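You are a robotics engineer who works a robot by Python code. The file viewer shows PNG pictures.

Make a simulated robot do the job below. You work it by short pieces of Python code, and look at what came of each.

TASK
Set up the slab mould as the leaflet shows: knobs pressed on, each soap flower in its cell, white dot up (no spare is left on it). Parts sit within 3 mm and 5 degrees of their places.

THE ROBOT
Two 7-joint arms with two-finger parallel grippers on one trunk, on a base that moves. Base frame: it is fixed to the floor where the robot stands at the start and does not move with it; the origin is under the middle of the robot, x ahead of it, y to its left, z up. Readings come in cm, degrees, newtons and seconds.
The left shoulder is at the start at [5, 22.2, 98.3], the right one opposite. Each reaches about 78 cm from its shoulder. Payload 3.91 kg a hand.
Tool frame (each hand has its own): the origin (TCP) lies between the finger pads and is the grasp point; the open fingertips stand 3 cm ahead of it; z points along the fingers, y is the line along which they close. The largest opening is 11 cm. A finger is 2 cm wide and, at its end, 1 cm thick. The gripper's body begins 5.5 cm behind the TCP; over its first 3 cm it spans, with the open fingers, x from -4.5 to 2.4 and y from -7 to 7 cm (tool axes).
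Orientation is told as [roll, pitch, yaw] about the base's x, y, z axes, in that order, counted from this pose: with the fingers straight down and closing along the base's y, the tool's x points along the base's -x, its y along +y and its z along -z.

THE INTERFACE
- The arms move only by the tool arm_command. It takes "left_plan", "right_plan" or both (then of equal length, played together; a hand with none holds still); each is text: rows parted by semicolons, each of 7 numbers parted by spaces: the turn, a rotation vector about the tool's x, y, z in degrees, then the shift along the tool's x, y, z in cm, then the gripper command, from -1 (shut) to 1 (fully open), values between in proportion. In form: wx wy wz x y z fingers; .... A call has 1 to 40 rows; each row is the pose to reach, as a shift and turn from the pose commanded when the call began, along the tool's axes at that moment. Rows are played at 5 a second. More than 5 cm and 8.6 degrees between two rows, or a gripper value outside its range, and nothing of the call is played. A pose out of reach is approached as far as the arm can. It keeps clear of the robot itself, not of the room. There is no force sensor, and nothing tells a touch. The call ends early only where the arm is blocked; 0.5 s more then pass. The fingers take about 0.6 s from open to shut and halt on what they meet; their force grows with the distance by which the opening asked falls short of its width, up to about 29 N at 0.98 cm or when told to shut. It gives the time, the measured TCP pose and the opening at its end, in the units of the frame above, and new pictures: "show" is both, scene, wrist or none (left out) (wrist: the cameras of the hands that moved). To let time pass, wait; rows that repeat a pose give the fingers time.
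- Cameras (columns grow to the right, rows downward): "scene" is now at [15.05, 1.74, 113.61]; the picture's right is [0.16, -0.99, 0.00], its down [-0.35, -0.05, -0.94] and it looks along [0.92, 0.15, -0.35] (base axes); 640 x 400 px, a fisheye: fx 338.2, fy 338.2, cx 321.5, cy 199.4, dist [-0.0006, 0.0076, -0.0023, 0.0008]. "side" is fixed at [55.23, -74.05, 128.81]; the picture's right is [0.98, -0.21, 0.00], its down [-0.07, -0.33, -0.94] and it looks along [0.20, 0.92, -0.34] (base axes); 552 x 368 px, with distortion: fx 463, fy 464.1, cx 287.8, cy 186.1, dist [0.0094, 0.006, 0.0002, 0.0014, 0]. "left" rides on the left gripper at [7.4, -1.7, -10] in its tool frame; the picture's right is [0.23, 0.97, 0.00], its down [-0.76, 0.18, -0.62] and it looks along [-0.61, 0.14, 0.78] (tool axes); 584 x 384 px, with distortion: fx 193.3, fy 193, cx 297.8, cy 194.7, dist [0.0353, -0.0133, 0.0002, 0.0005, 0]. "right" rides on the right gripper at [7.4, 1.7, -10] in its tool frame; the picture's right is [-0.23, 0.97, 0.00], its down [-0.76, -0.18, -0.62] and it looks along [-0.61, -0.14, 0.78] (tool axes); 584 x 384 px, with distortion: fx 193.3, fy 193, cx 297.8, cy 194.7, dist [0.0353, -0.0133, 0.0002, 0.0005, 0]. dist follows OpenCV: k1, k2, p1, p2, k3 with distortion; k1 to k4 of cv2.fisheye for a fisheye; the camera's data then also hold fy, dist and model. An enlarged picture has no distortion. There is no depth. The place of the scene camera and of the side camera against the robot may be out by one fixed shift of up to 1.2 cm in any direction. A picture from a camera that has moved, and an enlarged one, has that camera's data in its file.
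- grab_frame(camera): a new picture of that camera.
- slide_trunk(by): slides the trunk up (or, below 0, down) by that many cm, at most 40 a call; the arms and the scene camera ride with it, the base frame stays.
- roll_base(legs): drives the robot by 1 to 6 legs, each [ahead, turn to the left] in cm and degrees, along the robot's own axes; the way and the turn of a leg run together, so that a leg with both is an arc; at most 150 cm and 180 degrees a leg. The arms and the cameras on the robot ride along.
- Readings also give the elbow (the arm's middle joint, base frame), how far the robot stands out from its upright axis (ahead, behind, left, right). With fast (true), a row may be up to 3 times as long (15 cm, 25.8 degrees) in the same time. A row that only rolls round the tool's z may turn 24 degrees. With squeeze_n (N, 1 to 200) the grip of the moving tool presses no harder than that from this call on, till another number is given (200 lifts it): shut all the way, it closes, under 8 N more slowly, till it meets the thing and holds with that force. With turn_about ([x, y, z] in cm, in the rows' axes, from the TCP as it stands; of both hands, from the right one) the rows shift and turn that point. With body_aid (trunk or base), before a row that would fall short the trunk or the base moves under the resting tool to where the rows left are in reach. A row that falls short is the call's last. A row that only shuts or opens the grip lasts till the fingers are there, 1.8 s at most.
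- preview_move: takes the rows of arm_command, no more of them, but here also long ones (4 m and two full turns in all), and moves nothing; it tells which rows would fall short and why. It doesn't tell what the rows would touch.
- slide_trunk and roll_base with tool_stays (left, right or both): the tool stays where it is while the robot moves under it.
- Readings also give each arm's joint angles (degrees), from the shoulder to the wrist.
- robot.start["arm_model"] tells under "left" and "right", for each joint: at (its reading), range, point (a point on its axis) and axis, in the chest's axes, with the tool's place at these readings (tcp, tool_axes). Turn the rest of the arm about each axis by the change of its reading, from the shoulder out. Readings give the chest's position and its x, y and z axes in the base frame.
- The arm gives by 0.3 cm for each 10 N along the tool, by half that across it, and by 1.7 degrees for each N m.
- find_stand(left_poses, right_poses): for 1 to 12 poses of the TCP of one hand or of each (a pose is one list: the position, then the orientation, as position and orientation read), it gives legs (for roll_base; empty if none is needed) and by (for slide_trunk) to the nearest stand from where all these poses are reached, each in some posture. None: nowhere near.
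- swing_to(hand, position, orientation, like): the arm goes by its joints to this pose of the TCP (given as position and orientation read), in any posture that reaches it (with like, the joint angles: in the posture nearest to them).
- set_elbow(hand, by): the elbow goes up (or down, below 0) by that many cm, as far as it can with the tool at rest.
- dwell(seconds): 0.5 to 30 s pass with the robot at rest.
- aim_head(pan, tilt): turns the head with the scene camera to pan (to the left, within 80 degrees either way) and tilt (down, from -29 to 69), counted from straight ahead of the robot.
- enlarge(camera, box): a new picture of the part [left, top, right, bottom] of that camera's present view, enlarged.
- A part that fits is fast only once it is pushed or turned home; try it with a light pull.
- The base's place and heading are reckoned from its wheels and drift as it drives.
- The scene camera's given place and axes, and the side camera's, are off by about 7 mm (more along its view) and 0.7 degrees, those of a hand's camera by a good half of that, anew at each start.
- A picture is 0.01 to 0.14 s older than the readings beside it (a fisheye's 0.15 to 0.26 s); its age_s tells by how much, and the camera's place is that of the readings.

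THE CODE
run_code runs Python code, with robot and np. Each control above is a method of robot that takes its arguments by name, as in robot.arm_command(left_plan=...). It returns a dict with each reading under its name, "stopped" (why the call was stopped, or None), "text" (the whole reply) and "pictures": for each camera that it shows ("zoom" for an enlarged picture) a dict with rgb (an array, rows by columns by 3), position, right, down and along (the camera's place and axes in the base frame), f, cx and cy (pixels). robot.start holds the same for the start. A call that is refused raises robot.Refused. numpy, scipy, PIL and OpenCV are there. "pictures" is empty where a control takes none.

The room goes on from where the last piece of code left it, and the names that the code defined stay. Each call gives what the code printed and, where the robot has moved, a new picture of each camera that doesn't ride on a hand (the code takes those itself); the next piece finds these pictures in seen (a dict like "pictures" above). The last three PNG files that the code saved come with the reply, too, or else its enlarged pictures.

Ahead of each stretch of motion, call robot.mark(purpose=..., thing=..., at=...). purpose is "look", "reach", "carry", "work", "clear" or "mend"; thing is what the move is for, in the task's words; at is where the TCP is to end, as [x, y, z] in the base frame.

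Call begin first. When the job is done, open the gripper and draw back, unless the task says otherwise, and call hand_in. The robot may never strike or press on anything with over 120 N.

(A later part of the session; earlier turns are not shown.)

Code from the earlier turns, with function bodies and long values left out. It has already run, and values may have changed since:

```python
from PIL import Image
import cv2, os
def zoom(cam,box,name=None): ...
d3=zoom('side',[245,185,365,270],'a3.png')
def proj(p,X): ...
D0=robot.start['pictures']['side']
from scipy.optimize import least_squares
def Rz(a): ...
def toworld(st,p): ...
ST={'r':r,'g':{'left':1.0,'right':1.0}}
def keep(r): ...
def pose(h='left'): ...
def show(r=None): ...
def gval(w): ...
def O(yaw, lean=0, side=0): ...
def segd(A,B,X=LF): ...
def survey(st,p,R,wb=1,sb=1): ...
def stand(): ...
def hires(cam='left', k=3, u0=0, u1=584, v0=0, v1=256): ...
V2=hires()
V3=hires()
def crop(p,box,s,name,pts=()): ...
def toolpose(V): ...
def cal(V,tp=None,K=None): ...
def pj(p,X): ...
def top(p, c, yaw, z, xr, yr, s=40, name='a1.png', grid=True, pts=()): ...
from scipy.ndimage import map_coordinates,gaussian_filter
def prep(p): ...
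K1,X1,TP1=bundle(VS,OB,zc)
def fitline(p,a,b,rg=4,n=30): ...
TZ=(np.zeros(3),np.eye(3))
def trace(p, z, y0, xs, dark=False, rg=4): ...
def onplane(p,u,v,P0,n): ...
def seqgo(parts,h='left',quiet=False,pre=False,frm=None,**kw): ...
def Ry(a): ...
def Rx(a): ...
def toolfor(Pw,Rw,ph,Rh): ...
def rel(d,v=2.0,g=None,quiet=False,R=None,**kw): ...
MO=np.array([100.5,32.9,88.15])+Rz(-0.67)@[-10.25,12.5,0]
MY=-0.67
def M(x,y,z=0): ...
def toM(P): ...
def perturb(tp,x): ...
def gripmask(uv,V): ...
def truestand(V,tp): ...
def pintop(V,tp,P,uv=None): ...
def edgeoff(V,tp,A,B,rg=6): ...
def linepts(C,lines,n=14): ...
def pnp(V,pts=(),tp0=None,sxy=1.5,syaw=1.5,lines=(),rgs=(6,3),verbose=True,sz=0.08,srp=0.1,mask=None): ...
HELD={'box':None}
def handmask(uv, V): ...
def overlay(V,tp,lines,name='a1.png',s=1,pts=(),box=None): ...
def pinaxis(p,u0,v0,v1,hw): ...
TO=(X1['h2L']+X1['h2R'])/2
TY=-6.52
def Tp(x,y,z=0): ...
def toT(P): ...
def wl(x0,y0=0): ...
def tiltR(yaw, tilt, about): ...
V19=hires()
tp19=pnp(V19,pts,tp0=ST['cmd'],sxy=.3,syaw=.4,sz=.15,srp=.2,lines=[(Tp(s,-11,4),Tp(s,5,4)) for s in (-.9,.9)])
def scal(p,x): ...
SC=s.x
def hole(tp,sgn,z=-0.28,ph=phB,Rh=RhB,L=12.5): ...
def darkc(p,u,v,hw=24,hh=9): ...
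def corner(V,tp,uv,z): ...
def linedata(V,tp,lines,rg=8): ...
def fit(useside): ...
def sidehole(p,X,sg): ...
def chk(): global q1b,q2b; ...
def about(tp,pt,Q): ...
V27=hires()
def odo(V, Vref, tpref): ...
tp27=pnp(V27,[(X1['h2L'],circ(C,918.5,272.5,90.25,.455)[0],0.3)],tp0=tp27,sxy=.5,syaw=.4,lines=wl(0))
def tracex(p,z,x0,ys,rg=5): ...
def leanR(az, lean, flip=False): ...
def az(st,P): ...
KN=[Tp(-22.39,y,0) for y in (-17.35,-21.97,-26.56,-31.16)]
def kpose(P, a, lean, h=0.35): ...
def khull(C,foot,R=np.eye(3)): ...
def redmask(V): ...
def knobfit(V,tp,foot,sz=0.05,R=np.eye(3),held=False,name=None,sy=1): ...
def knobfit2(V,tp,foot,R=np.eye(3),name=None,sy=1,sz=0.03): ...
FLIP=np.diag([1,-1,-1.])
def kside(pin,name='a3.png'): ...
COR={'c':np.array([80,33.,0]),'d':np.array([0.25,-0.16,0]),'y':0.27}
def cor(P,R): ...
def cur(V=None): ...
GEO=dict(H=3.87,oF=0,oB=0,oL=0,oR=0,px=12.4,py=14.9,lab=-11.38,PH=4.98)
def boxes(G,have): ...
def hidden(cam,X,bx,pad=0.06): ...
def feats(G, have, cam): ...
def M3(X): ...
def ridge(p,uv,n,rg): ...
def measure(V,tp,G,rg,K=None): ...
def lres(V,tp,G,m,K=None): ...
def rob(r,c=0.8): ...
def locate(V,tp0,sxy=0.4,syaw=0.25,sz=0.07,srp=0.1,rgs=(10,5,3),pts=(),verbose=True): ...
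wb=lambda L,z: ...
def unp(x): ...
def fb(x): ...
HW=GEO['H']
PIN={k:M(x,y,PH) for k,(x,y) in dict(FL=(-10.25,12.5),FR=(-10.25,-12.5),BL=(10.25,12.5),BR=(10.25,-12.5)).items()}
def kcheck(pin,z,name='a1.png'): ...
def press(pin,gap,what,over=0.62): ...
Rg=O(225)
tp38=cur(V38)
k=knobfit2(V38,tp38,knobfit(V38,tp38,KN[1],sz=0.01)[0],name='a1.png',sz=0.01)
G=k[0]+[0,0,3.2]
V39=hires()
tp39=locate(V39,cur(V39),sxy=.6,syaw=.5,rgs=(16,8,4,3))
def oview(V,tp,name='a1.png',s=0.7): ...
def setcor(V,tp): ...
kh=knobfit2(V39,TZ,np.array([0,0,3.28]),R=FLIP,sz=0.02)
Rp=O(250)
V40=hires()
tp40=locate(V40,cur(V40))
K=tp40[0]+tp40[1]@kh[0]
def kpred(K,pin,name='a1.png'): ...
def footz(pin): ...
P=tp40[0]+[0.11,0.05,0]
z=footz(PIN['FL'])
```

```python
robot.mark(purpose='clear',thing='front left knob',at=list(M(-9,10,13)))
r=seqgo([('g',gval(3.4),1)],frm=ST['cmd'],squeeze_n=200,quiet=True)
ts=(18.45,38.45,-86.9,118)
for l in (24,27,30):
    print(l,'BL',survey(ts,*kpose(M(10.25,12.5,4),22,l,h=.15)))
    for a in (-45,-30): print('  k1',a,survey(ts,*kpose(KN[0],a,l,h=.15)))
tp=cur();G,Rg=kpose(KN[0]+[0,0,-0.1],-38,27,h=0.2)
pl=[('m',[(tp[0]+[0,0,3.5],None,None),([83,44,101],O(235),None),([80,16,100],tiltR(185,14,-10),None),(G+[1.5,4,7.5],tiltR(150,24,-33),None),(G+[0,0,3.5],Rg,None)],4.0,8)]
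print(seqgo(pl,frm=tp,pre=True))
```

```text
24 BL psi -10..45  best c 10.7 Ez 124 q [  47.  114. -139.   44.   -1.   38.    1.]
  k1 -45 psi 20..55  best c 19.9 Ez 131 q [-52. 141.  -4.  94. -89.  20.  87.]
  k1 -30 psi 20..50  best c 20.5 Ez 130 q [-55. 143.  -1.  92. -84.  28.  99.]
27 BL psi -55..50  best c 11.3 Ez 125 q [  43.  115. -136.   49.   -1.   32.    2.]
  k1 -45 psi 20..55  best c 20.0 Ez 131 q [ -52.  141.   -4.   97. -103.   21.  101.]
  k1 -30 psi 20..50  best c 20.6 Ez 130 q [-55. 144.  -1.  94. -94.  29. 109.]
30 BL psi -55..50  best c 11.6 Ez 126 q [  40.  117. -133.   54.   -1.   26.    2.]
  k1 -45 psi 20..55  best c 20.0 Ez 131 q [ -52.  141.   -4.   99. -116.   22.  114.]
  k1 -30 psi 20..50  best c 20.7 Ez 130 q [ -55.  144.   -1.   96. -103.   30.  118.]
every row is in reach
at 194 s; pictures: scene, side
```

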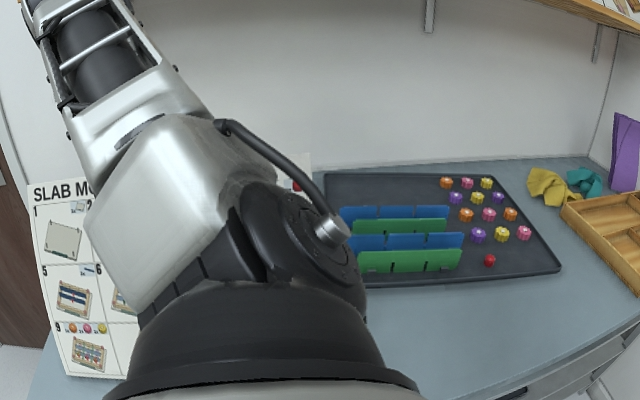

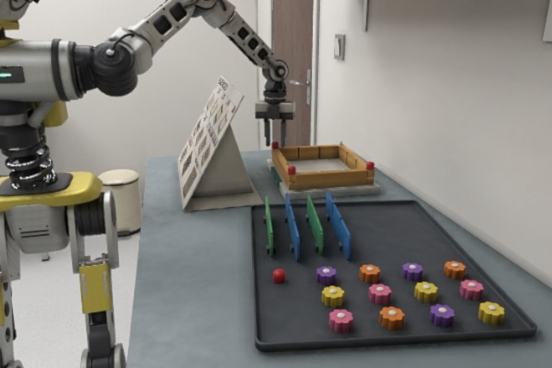

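```python
G,Rg=kpose(KN[0]+[0,0,-0.08],-38,24,h=0.2)
robot.mark(purpose='reach',thing='knob for the back left pin',at=list(G))
pl=[('m',[(tp[0]+[0,0,3.5],None,None),([84,44,101],O(235),None),([81,16,100],tiltR(185,12,-10),None),(G+[1.5,4,7.5],tiltR(150,22,-33),None),(G+[0,0,3.5],Rg,None)],4.0,8)]
r=seqgo(pl,frm=tp)
V41=hires(u0=195,u1=390);tp41=cur(V41)
k=knobfit2(V41,tp41,knobfit(V41,tp41,KN[0]+[0,0,-0.08],sz=0.01)[0],name='a1.png',sz=0.01);print(k,k[0]-KN[0])
```

```text
t 198.6 stop None | L [67.88, -5.29, 92.93] [0.0, 23.8, 141.9] open 3.38 
  q [-46.6, 132.6, 5.1, 95.5, -90.7, 36.7, 87.3] elbow [63.3, 20.06, 130.44] base [18.32, 38.85, -87.1] chest z 117.94
(array([69.148, -6.609, 86.171]), 0.79, 122) [-0.176 -0.342 -0.079]
at 199 s; pictures: scene, side, a1.png
```

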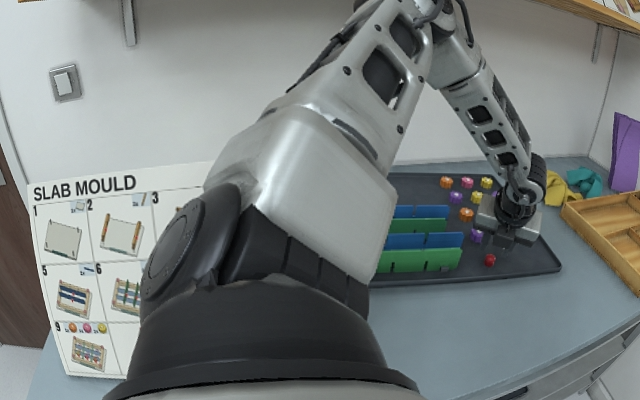

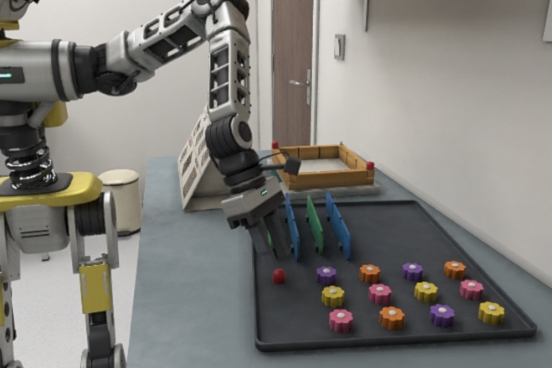

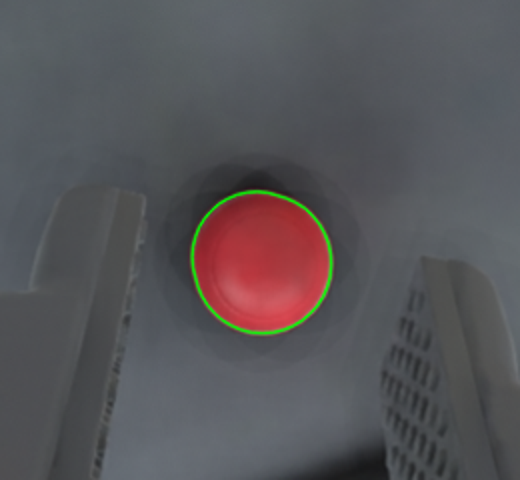

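```python
G,Rg=kpose(k[0],-38,24,h=0.2)
r=seqgo([('m',[(G+[0,0,2],Rg,None),(G,Rg,None)],2.0),('g',-1,1)],frm=tp41)
phK=Rg.T@(k[0]-G);RhK=Rg.T;print(phK)
robot.mark(purpose='carry',thing='knob for the back left pin',at=list(M(9.3,12,7.3)))
pl=[('m',[(G+[0,0,2.5],None,None)],1.5),('m',[(G+[2,3,8],None,None),([86,14,100],leanR(-10,24),None),([97,40,100.5],leanR(15,24),None)],3.8)]
r=seqgo(pl,frm=ST['cmd'])
def psi():
    r=ST['r'];st=stand();S=toworld(st,[5,22.22,0]);P,R=pose();W=P-19*R[:,2];E=np.array(r['left_elbow']);u=(W-S)/np.linalg.norm(W-S)
    up=np.array([0,0,1.])-u*u[2];up/=np.linalg.norm(up);sd=np.cross(up,u);return round(np.degrees(np.arctan2((E-S)@sd,(E-S)@up))),round(min(segd(S,E),segd(E,W)),1)
print(psi())
```

```text
t 200.2 stop None | L [68.43, -5.56, 89.94] [0.2, 24.0, 141.8] open 2.01 
  q [-53.7, 133.3, 6.5, 92.0, -93.0, 33.0, 89.9] elbow [63.33, 18.87, 128.39] base [18.32, 38.85, -87.1] chest z 117.94
[-0.525  0.     3.43 ]
t 205.0 stop None | L [97.07, 40.28, 100.84] [0.1, 24.0, -165.2] open 1.99 
  q [31.2, 126.6, -90.7, 73.8, -56.8, 39.6, 46.1] elbow [65.3, 45.08, 131.84] base [18.32, 38.85, -87.1] chest z 117.97
(31, np.float64(15.5))
at 205 s; pictures: scene, side
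```

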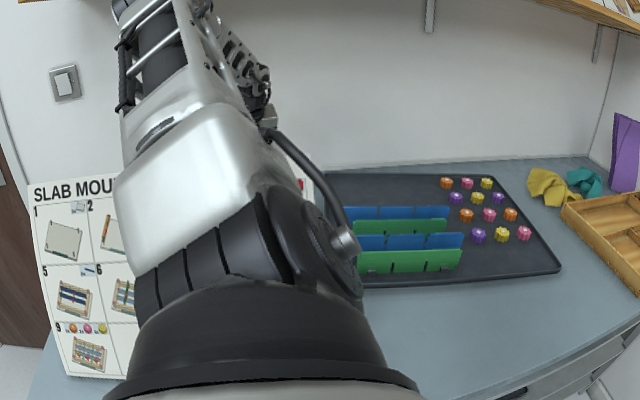

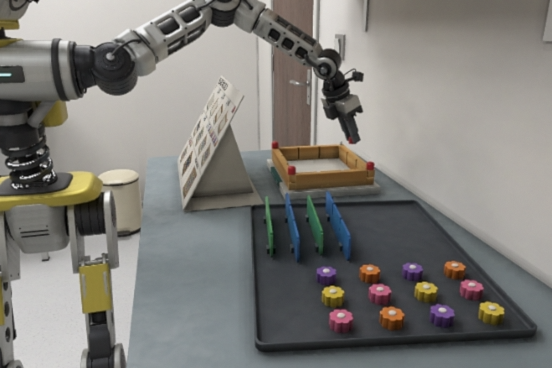

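```python
V42=hires();V42.update(have='RLBF',box=((-1.7,1.3),(-1.1,1.1),(1.2,3.9)),open=2.0)
tp42=locate(V42,cur(V42));kh=knobfit2(V42,TZ,phK+[0,0,0.05],R=RhK,sz=0.02);print(kh)
Rp=leanR(22,24);P=M(10.25,12.5,6.3)-Rp@kh[0]
r=seqgo([('m',[(P+[-0.5,-1.5,2],Rp,None),(P,Rp,None)],3.0)],frm=tp42);print(psi())
V43=hires();V43.update(have='RLBF',box=V42['box'],open=2.0)
tp43=locate(V43,cur(V43));K=tp43[0]+tp43[1]@kh[0];print(toM(K));kpred(K,PIN['BL'],'a2.png');oview(V43,tp43)
```

```text
Rs1:-0.1 Ro2:-0.5 Ls14:-0.2 Lo16:0.3 Lb16:1.0 Bs11:0.1 Bo16:-0.1 Fs2:-1.5 Fo2:-1.0 pB16:-0.1 | shift [-0.11  0.01 -0.03 -0.01 -0.06  0.11] sd [0.02 0.03 0.06] M [ 6.78 -5.43 12.6 ]
(array([-0.671,  0.004,  3.65 ]), 0.28, 55)
t 207.2 stop None | L [100.02, 57.8, 98.02] [0.1, 23.9, -158.3] open 1.99 
  q [65.2, 123.0, -119.4, 41.6, -48.6, 47.8, 18.6] elbow [65.7, 50.39, 123.44] base [18.32, 38.85, -87.1] chest z 118.12
(39, np.float64(9.7))
  Bs4:0.1 Bi3:1.0 pB13:-0.2 pL3:-0.0 | shift [-0.12 -0.04  0.01 -0.   -0.01  0.06] sd [0.04 0.05 0.14] M [ 9.51 12.13  9.88]
[10.322 12.461  6.276]
at 207 s; pictures: scene, side, a2.png, a1.png
```

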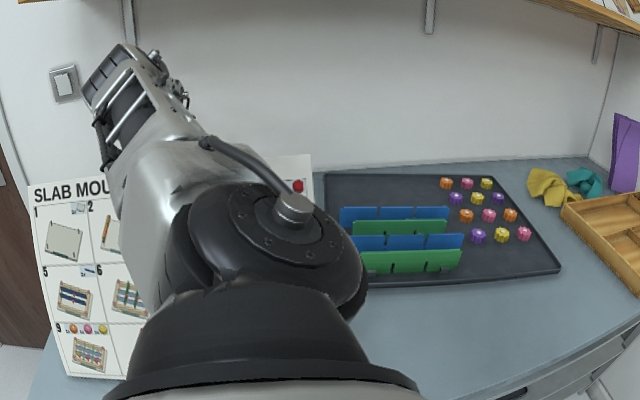

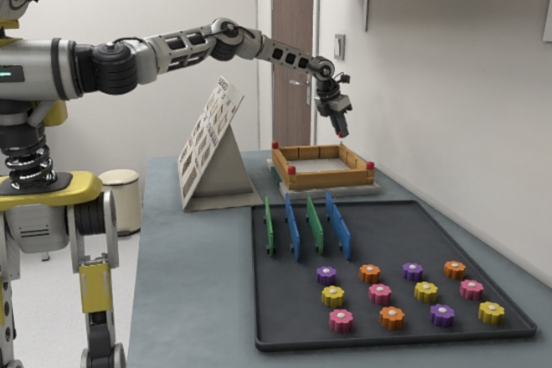

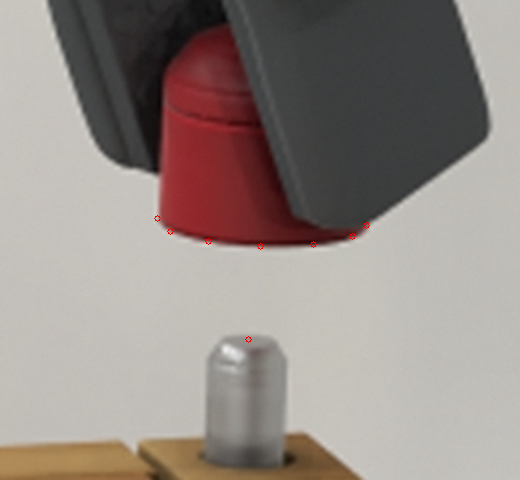

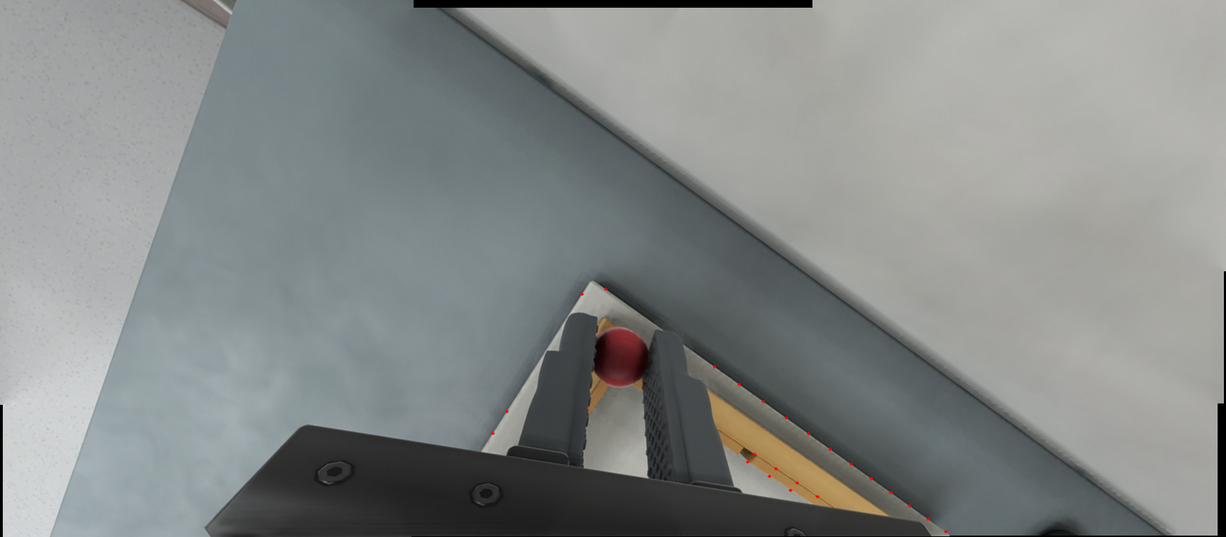

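```python
r=keep(robot.set_elbow(hand='left',by=1.5));show();print(psi())
V43=hires();V43.update(have='RLBF',box=V42['box'],open=2.0)
tp43=locate(V43,cur(V43));K=tp43[0]+tp43[1]@kh[0];print(toM(K))
P=tp43[0]+(M(10.24,12.5,6.28)-K)
r=seqgo([('m',[(P+[0,0,-0.6],None,None)],0.6),('m',[(P+[0,0,-1.8],None,None)],0.5)],frm=tp43);print(psi())
z=footz(PIN['BL']);print(z)
if z<4.7: press(PIN['BL'],z-HW+0.02,'press the back left knob on and try it');print(footz(PIN['BL']),psi())
else: kcheck(PIN['BL'],4.45)
```

```text
t 208.2 stop None | L [100.08, 57.88, 98.07] [0.1, 23.9, -158.3] open 1.99 
  q [58.8, 121.2, -123.9, 41.7, -36.0, 45.4, 14.7] elbow [65.96, 49.08, 124.13] base [18.32, 38.85, -87.1] chest z 117.94
(29, np.float64(10.3))
  Bs4:0.2 Bi3:1.1 pB13:-0.2 pL3:0.0 | shift [-0.16 -0.04  0.01 -0.01 -0.01  0.08] sd [0.04 0.05 0.15] M [ 9.52 12.16  9.91]
[10.329 12.482  6.305]
t 210.1 stop None | L [100.13, 57.79, 96.36] [0.1, 23.9, -158.3] open 1.99 
  q [61.7, 120.2, -127.0, 41.6, -36.2, 43.7, 14.9] elbow [66.33, 49.19, 123.48] base [18.32, 38.85, -87.1] chest z 117.94
(28, np.float64(9.6))
4.55
t 211.6 stop None | L [100.07, 57.93, 95.68] [0.2, 24.2, -158.3] open 1.99 
  q [63.9, 119.6, -129.0, 40.8, -36.2, 42.9, 14.9] elbow [66.28, 49.15, 122.99] base [18.32, 38.85, -87.1] chest z 117.99
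t 214.3 stop None | L [100.1, 57.83, 96.05] [0.0, 23.8, -158.6] open 2.06 
  q [62.7, 119.8, -128.0, 41.1, -36.1, 43.6, 14.7] elbow [66.35, 49.21, 123.23] base [18.32, 38.85, -87.1] chest z 117.99
3.84 (28, np.float64(9.4))
at 214 s; pictures: scene, side, a1.png, a2.png
```

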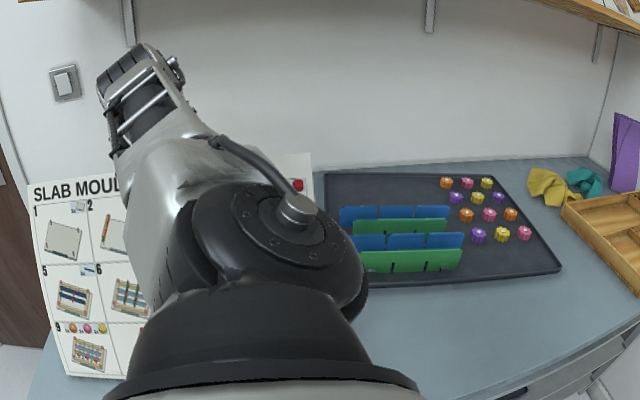

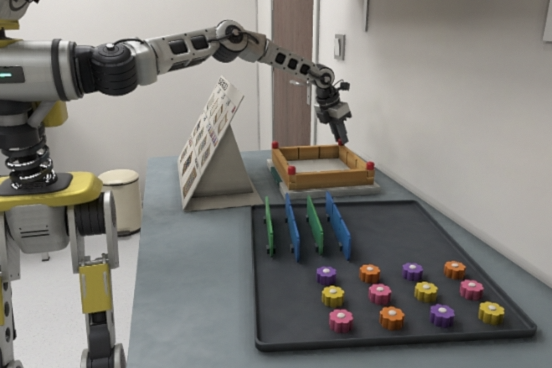

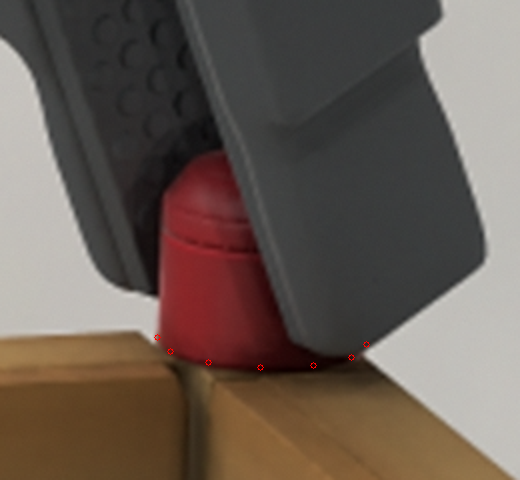

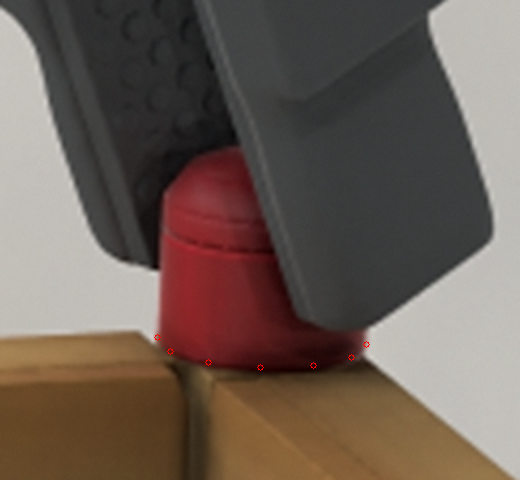

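```python
robot.mark(purpose='clear',thing='back left knob',at=list(M(7,9,13)))
r=seqgo([('g',gval(3.2),1)],frm=ST['cmd'],squeeze_n=200,quiet=True)
def face(p,x0,yr,zr,s=45,name='a1.png'):
    ys=np.arange(yr[1],yr[0],-1/s);zs=np.arange(zr[1],zr[0],-1/s);Z,Y=np.meshgrid(zs,ys,indexing='ij')
    W=np.stack([0*Y+x0,Y,Z],-1)@Rz(TY).T+TO;uv=pj(p,W).astype(np.float32);im=cv2.remap(p['rgb'],uv[...,0],uv[...,1],cv2.INTER_CUBIC)
    for z in range(int(np.ceil(zr[0])),int(zr[1])+1):
        v=int(round((zr[1]-z)*s));cv2.line(im,(0,v),(10,v),(0,255,255),1);cv2.putText(im,str(z),(12,v+4),0,0.4,(0,255,255),1)
    for y in range(int(np.ceil(yr[0])),int(yr[1])+1):
        u=int(round((yr[1]-y)*s));cv2.line(im,(u,0),(u,10),(0,255,255),1);cv2.putText(im,str(y),(u-6,22),0,0.4,(0,255,255),1)
    return im
a=face(cal(V19,tp19),-9.28+0.2,(-13,13),(-0.5,6.2));b=face(cal(V27,tp27),-23.2+0.2,(-13,13),(-0.5,6.2));c=face(cal(V3,TP1['3']),-13.92+.2,(-13,13),(-0.5,6.2))
Image.fromarray(np.vstack([a,b,c])).save('a1.png')
_=top(cal(V2,TP1['2']),Tp(-16,0),TY,91.2,(-9,8),(-13,6),s=45,name='a2.png',pts=[(x+16,y) for x in (-9.28,-13.92,-18.56,-23.2) for y in (-9,-4,0)])
```

```text
at 215 s; pictures: scene, side, a1.png, a2.png
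```

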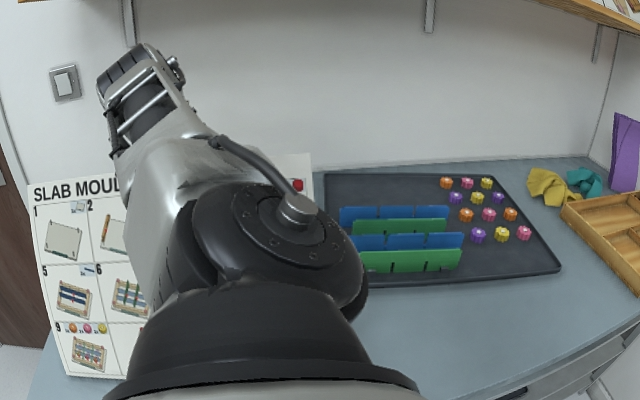

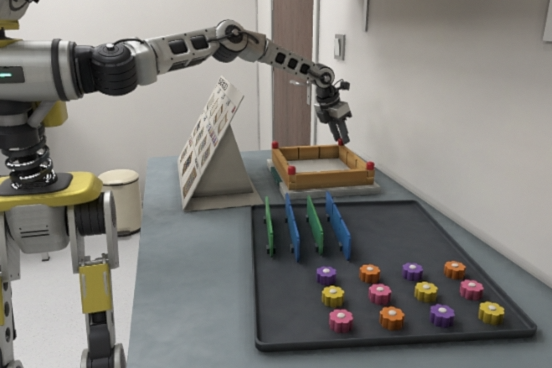

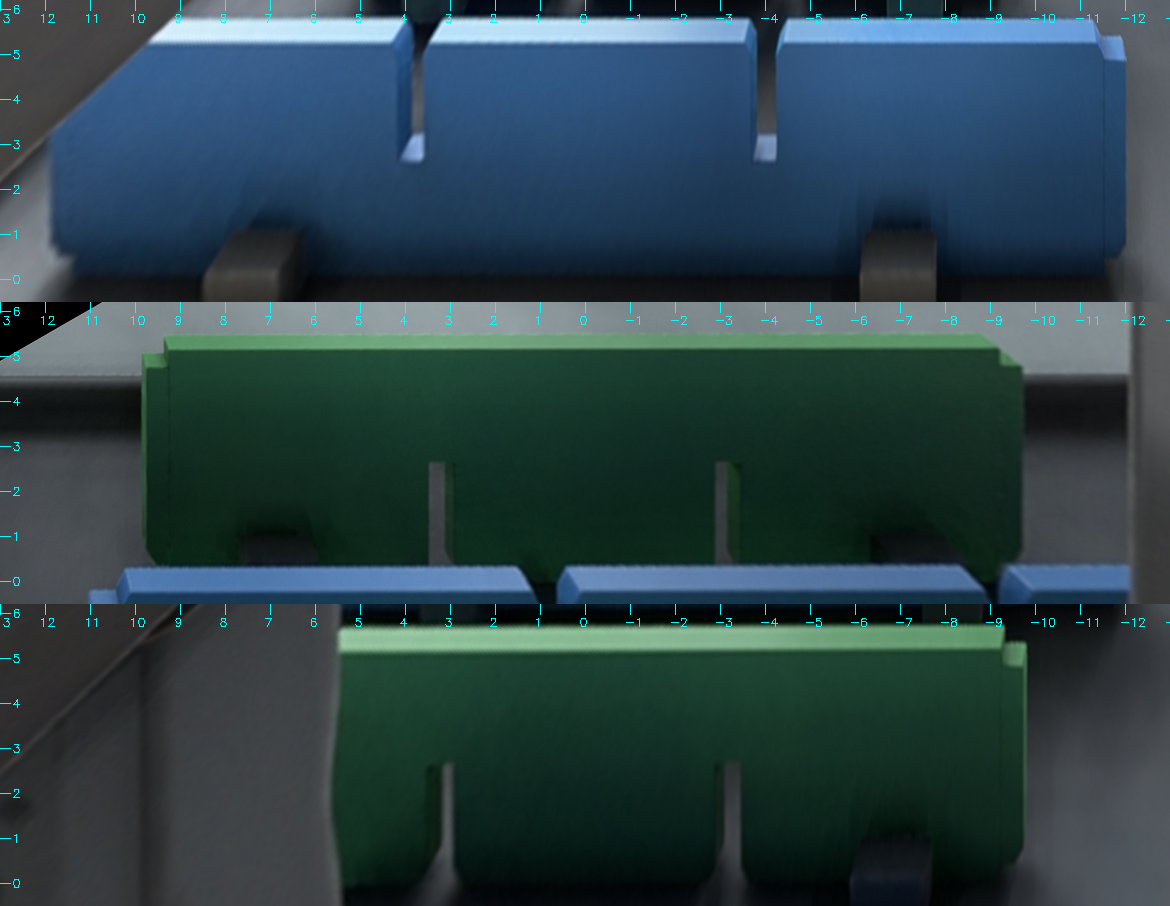

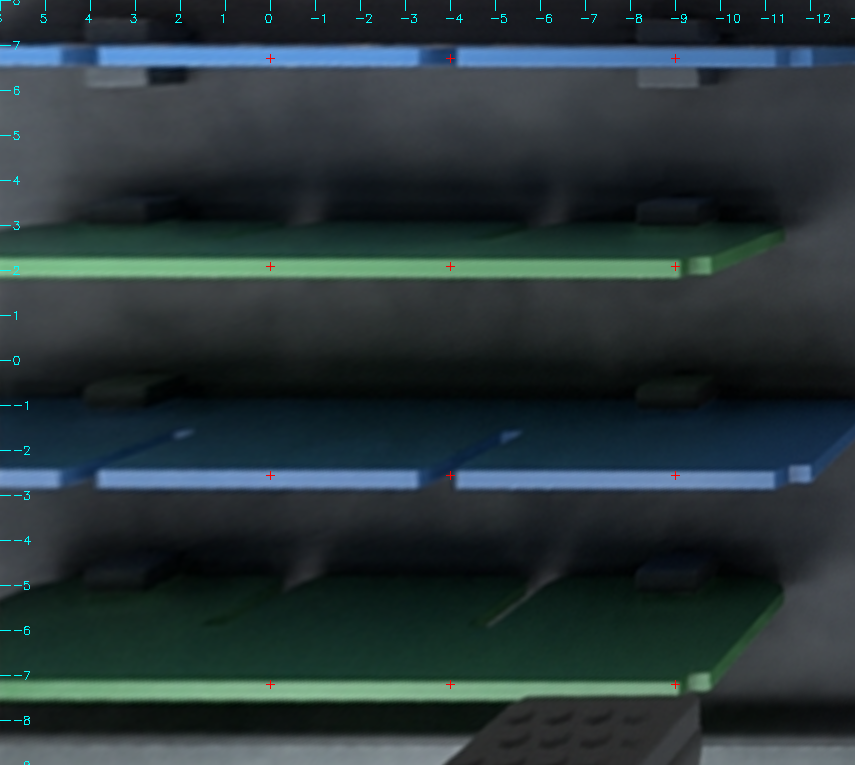

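```python
DH=5.2
def framecam(C,O_,R_):
    # the camera expressed in a local frame (origin O_, axes R_)
    q=dict(C);q.update(position=R_.T@(C['position']-O_),right=R_.T@C['right'],down=R_.T@C['down'],along=R_.T@C['along']);return q
def divline(V,C,z,xs,rg=8):
    # both top edges of a divider that runs along local x; returns centre offset, angle, width
    out=[]
    for y in (-0.2,0.2):
        X=np.c_[xs,0*xs+y,0*xs+z];uv=pj(C,X);ok=~gripmask(uv,V)&(uv[:,1]>16);hb=HELD['box'];HELD['box']=None;ok&=~handmask(uv,V);HELD['box']=hb
        out.append((ok,X))
    ok=out[0][0]&out[1][0];x=xs[ok];ys=np.arange(-0.9,0.9,0.01);res=[]
    for xi in x:
        uv=pj(C,np.c_[0*ys+xi,ys,0*ys+z]);val=np.stack([map_coordinates(prep(V)[c],[uv[:,1],uv[:,0]],order=1) for c in range(3)],1).sum(1)
        g=np.gradient(gaussian_filter(val,1.5));sc=np.array([g[i]-g[i+39] for i in range(len(ys)-40)]);i=sc.argmax()
        a=max(i-5,0)+g[max(i-5,0):i+6].argmax();b=i+34+g[i+34:i+45].argmin();res.append((xi,(ys[a]+ys[b])/2,ys[b]-ys[a]))
    res=np.array(res);s=least_squares(lambda p:p[0]+p[1]*res[:,0]-res[:,1],[np.median(res[:,1]),0],loss='cauchy',f_scale=0.015).x
    return round(s[0],3),round(np.degrees(s[1]),2),round(np.median(res[:,2]),3),len(res)
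def divends(V,C,z,y,x0s,rg=9):
    return [round(float(np.median(tracex(C,z,x0,y+np.array([-.06,0,.06]),rg))-x0),2) for x0 in x0s]
tp=cur();Rg=O(270+TY);G=Tp(-9.28,0,DH-0.2)
robot.mark(purpose='reach',thing='first blue divider',at=list(G))
r=seqgo([('m',[(tp[0]+[-1,-0.5,3.5],None,None),([92,38,101],tiltR(225,10,10),None),(G+[1,6,9],O(260),gval(1.9)),(G+[0,0,6],Rg,None)],4.0,8)],frm=tp)
V44=hires(u0=195,u1=390);tp44=cur(V44);V44['open']=1.9
Cd=framecam(cal(V44,tp44),Tp(-9.28,0,DH),Rg);print(divline(V44,Cd,0,np.arange(-7,9,0.5)),divends(V44,Cd,0,0,[3.5,4.38]))
_=top(Cd,(0,0),0,0,(-6,10),(-2,2),s=45,pts=[(x,y) for x in (-4.38,-3.5,3.5,4.38) for y in (-.2,.2)])
```

```text
t 218.6 stop None | L [84.08, 9.68, 97.09] [-0.1, 0.1, -96.6] open 1.96 
  q [-36.6, 129.7, -33.2, 68.9, -13.8, 53.4, 121.5] elbow [64.8, 24.11, 131.69] base [18.32, 38.85, -87.1] chest z 118.09
(np.float64(0.0), np.float64(0.0), np.float64(0.41), 24) [0.01, -0.05]
at 219 s; pictures: scene, side, a1.png
```

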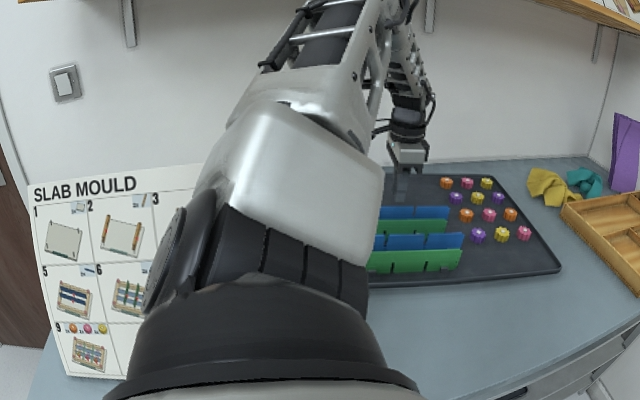

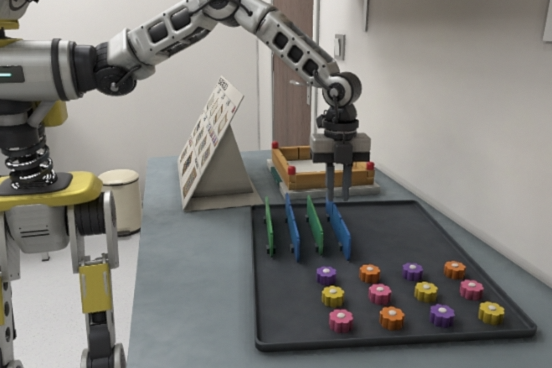

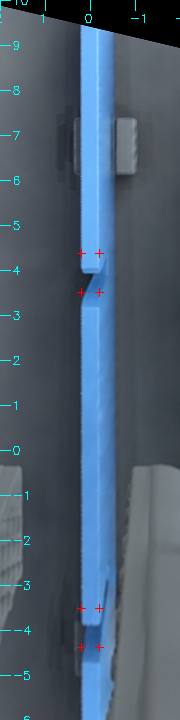

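```python
G=Tp(-9.28,-0.32,DH-0.25)
r=seqgo([('m',[(G+[0,0,3.5],Rg,None),(G,Rg,None)],2.4),('g',-1,1)],frm=tp44)
robot.mark(purpose='carry',thing='first blue divider',at=list(M(3.2,0,5)))
Rp=O(270+MY)
r=seqgo([('m',[(G+[0,0,3],None,None)],1.2),('m',[(G+[0.5,1,10],None,None),([90,28,102],O(267),None),(M(3.2,-1,13.2),Rp,None),(M(3.2,0,11.5),Rp,None)],3.0)],frm=ST['cmd']);print(psi())
V45=hires();V45.update(have='RLBF',box=((-12,12),(-.3,.3),(-0.3,5)),open=0.4)
tp45=locate(V45,cur(V45));oview(V45,tp45)
Ct=cal(V45,TZ);print(divline(V45,Ct,-0.25,np.arange(2,8.5,0.25)))
_=top(Ct,(0,0),0,-0.25,(-4,9),(-1.5,1.5),s=50,name='a2.png',pts=[(x,y) for x in (3.5,4.38) for y in (-.2,.2)])
```

```text
t 220.4 stop None | L [84.32, 9.75, 91.16] [0.0, 0.1, -96.5] open 0.35 
  q [-47.3, 125.3, -26.0, 66.0, -13.7, 48.2, 121.5] elbow [65.84, 23.4, 127.84] base [18.32, 38.85, -87.1] chest z 118.09
t 225.3 stop None | L [93.46, 45.82, 99.51] [0.3, -0.2, -90.9] open 0.01 
  q [21.9, 119.4, -107.0, 54.4, -7.5, 62.8, 81.1] elbow [66.74, 41.87, 129.8] base [18.32, 38.85, -87.1] chest z 118.09
(7, np.float64(15.3))
  Rb8:0.0 Bs11:0.0 Bo14:-0.1 Bb12:-0.3 Fs10:-0.1 Fo11:0.2 Fb13:0.1 | shift [-0.1   0.01  0.02 -0.02  0.    0.05] sd [0.02 0.09 0.07] M [ 3.15  0.04 11.45]
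(np.float64(0.514), np.float64(-0.5), np.float64(0.4), 23)
at 225 s; pictures: scene, side, a1.png, a2.png
```

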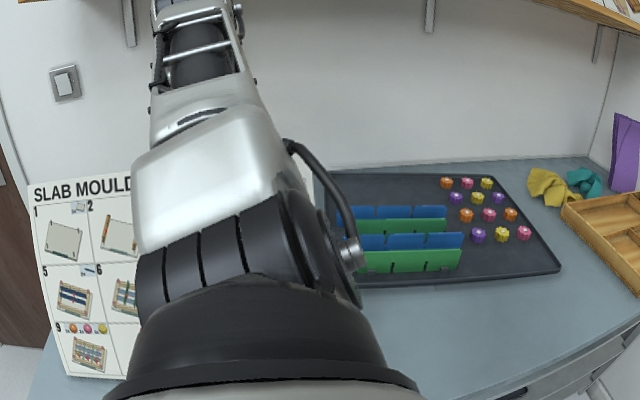

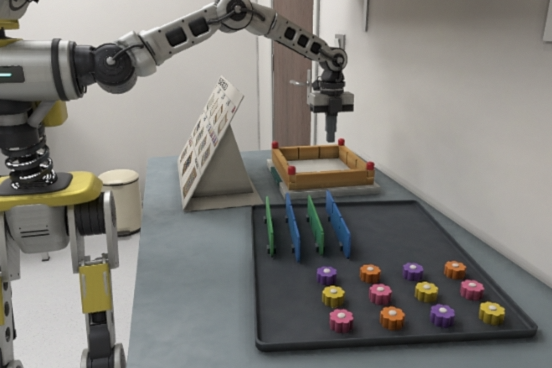

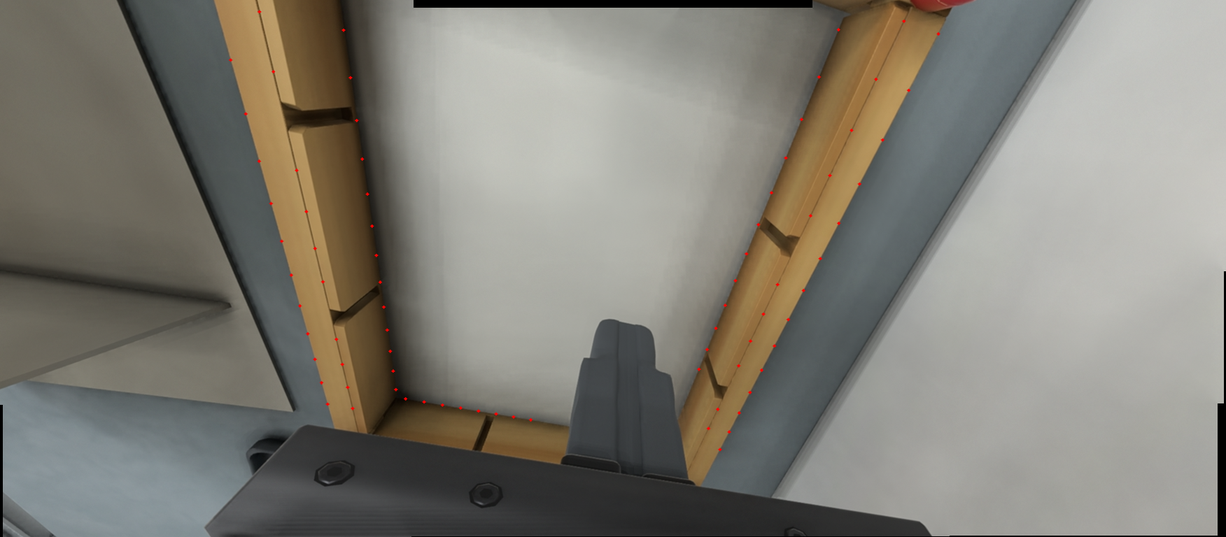

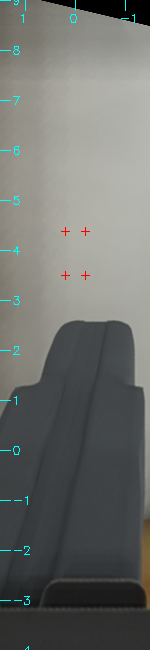

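```python
d3b=zoom('side',[245,185,365,270]);Image.fromarray(np.hstack([d3['rgb'],d3b['rgb']])).save('a1.png')
print(ST['r']['text'])
```

```text
clock: 225.3
left_position: [93.46, 45.82, 99.51]
left_orientation: [0.3, -0.2, -90.9]
left_opening: 0.01
left_joint angles: [21.9, 119.4, -107.0, 54.4, -7.5, 62.8, 81.1]
left_elbow: [66.74, 41.87, 129.8]
right_position: [8.65, -0.2, 131.86]
right_orientation: [-0.1, 0.0, -87.0]
right_opening: 10.98
right_joint angles: [133.7, 24.9, -89.2, 77.1, -52.9, 115.7, -118.6]
right_elbow: [-13.62, 11.95, 137.2]
left joints allow a turn about the tool's z of: [270.0, -110.0]
trunk travel left (down, up): [-42.2, 6.0]
robot x, y, heading: [18.32, 38.85, -87.1]
stands out: [43.4, 29.3, 81.4, 39.2]
chest position: [18.1, 39.07, 118.09]
chest axes: [[0.0539, -0.9985, 0.0], [0.9985, 0.0539, -0.0002], [0.0002, 0.0, 1.0]]
head pan, tilt: [79.0, 33.0]
at 225 s; pictures: a1.png
```

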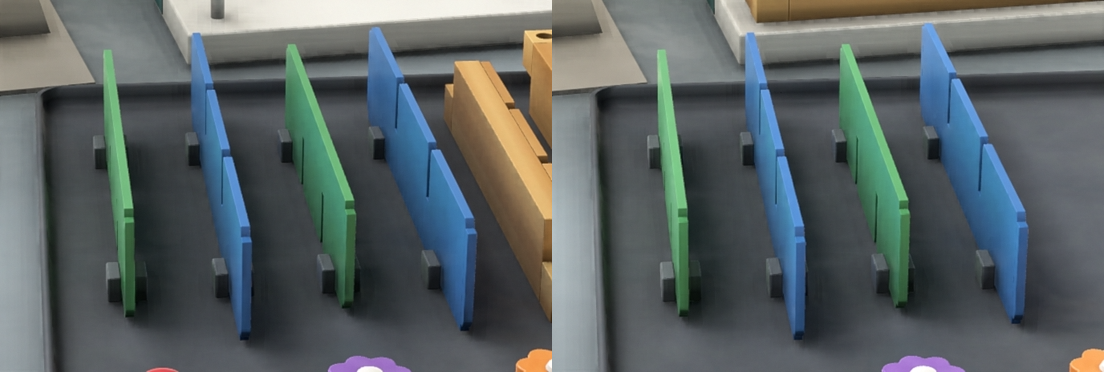

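```python
G=Tp(-9.28,0.2,DH-1.0)
robot.mark(purpose='mend',thing='first blue divider',at=list(G))
r=seqgo([('m',[([89,28,101],O(266),gval(1.9)),(G+[0.7,5,8],Rg,None),(G+[0,0,5.5],Rg,None)],4.0,8),('m',[(G,Rg,None)],2.2),('g',gval(1.9),1)],frm=tp45)
V46=hires(u0=195,u1=390);V46['open']=1.9;Ct=cal(V46,TZ)
print(divline(V46,Ct,-1.0,np.arange(-2,8.5,0.25)),toT(cur(V46)[0]))
_=top(Ct,(0,0),0,-1.0,(-4,9),(-1.5,1.5),s=50,name='a2.png',pts=[(x,y) for x in (3.5,4.38) for y in (-.2,.2)])
a=zoom('side',[300,170,380,270],'a1.png')
```

```text
t 229.3 stop None | L [84.48, 10.1, 90.41] [0.0, 0.1, -96.2] open 1.9 
  q [-47.0, 123.2, -24.5, 65.6, -17.1, 48.2, 123.0] elbow [66.49, 23.98, 127.1] base [18.32, 38.85, -87.1] chest z 117.99
(np.float64(-0.251), np.float64(0.65), np.float64(0.39), 33) [-8.921  0.374  4.13 ]
at 229 s; pictures: scene, side, a2.png, a1.png
```

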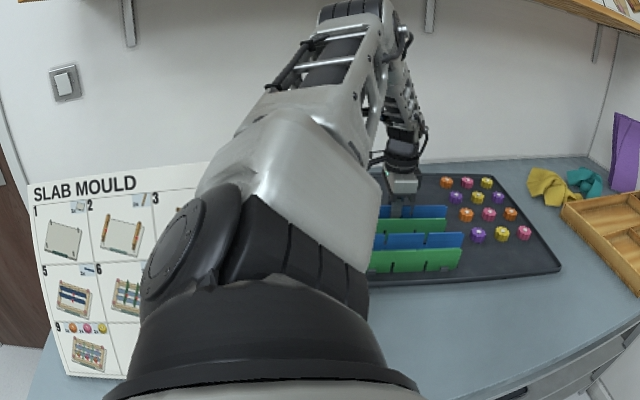

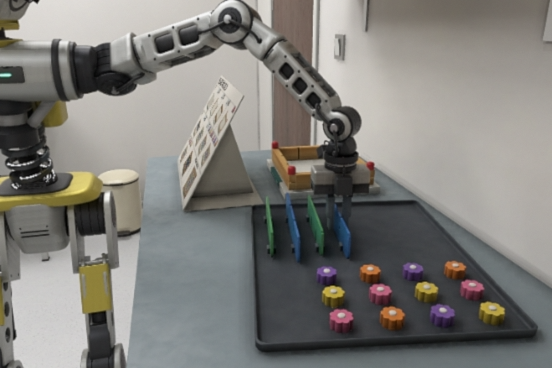

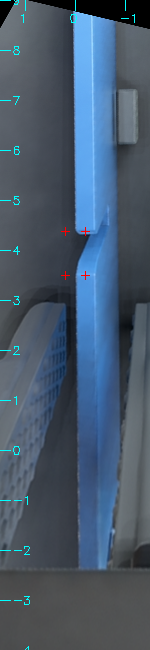

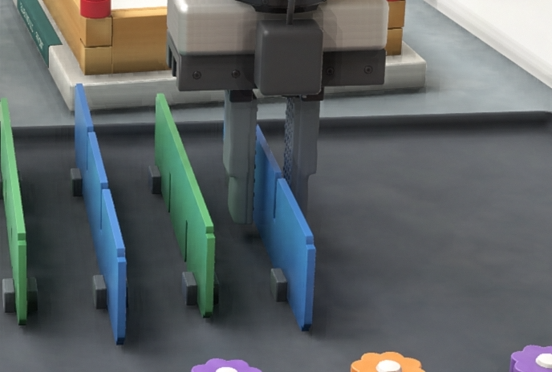

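```python
def tmove(d=(0,0,0),rz=0):
    P,R=ST['cmd'];return P+R@np.array(d,float),R@Rz(rz)
P,Rn=tmove((0,-0.25,0),0.55)
r=seqgo([('m',[(P,Rn,None)],0.5),('g',gval(1.9),1)],frm=ST['cmd'],quiet=True)
V46=hires(u0=195,u1=390);V46['open']=1.9;d=divline(V46,cal(V46,TZ),-1.0,np.arange(-2,8.5,0.25));print(d)
P,Rn=tmove((0,d[0],0),0)
r=seqgo([('m',[(P,Rn,gval(1.2))],0.5),('g',-1,1)],frm=ST['cmd'])
r=seqgo([('m',[(P+[0,0,1.8],None,None)],0.6)],frm=ST['cmd'])
V47=hires(u0=195,u1=390);V47['open']=0.4;Ct=cal(V47,TZ);print(divline(V47,Ct,-1.0,np.arange(1.5,8.5,0.25)))
_=top(Ct,(0,0),0,-1.0,(-4,9),(-1.5,1.5),s=50,name='a2.png',pts=[(x,y) for x in (3.5,4.38) for y in (-.2,.2)])
a=zoom('side',[300,170,380,270],'a1.png')
```

```text
(np.float64(0.039), np.float64(0.19), np.float64(0.4), 33)
t 231.0 stop None | L [84.19, 10.09, 90.55] [0.0, 0.1, -96.7] open 0.37 
  q [-46.5, 123.5, -24.8, 66.5, -17.2, 47.7, 122.9] elbow [66.25, 23.8, 127.44] base [18.32, 38.85, -87.1] chest z 117.99
t 232.5 stop None | L [84.21, 10.03, 92.24] [0.0, 0.2, -96.7] open 0.37 
  q [-42.6, 124.8, -27.6, 67.8, -17.2, 49.1, 122.9] elbow [65.98, 24.53, 128.56] base [18.32, 38.85, -87.1] chest z 117.99
(np.float64(0.0), np.float64(-0.0), np.float64(0.4), 21)
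at 232 s; pictures: scene, side, a2.png, a1.png
```

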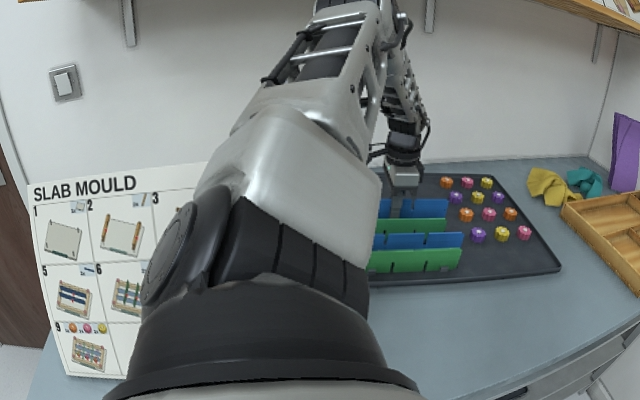

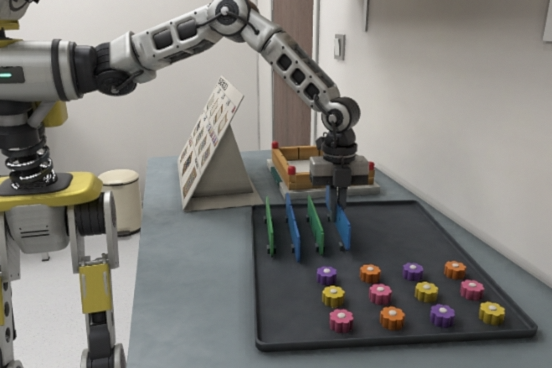

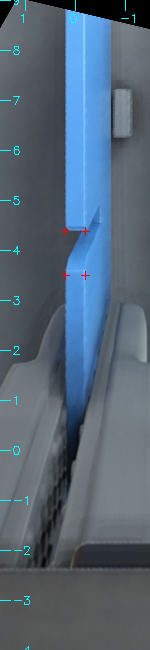

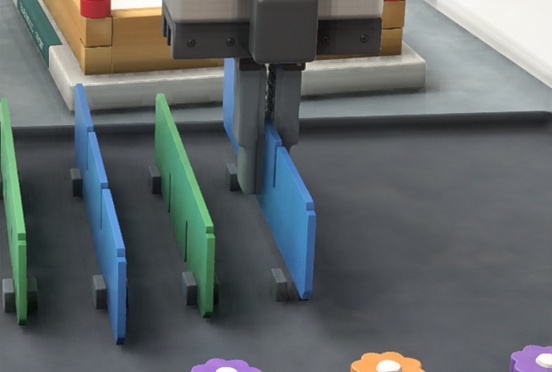

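```python
robot.mark(purpose='carry',thing='first blue divider',at=list(M(3.2,0,4.2)))
tp=cur(V47);Rp=O(270+MY)
r=seqgo([('m',[(tp[0]+[0.3,0.5,5.5],None,None),([87,17,100],O(265),None),(M(3.0,-6,11.5),Rp,None),(M(3.2,-0.05,10.5),Rp,None),(M(3.2,-0.05,9.0),Rp,None)],2.2)],frm=tp);print(psi())
V48=hires();V48.update(have='RLBF',box=((-12,12),(-.3,.3),(-1,4.2)),open=0.4)
tp48=locate(V48,cur(V48));oview(V48,tp48)
Ct=cal(V48,TZ);print(divline(V48,Ct,-1.0,np.arange(1.5,8.5,0.25)),tracex(Ct,-1.0,4.4,np.array([-.06,0,.06])))
qd=scal(zoom('side',[305,125,375,185],'a2.png'),SC)
```

```text
t 237.3 stop None | L [93.73, 45.7, 97.07] [-0.1, 0.0, -91.0] open 0.37 
  q [21.9, 116.1, -108.8, 53.1, -5.7, 61.3, 80.5] elbow [67.84, 41.48, 128.3] base [18.32, 38.85, -87.1] chest z 117.99
(5, np.float64(14.1))
  Rb9:0.0 Bs10:0.1 Bo14:-0.2 Bb12:-0.4 Fs8:-0.1 Fo10:0.2 Fb13:0.2 | shift [-0.11 -0.    0.04  0.01  0.01  0.07] sd [0.02 0.08 0.07] M [ 3.3  -0.13  9.  ]
(np.float64(0.388), np.float64(0.1), np.float64(0.42), 21) [4.402 4.402 4.403]
at 237 s; pictures: scene, side, a1.png, a2.png
```

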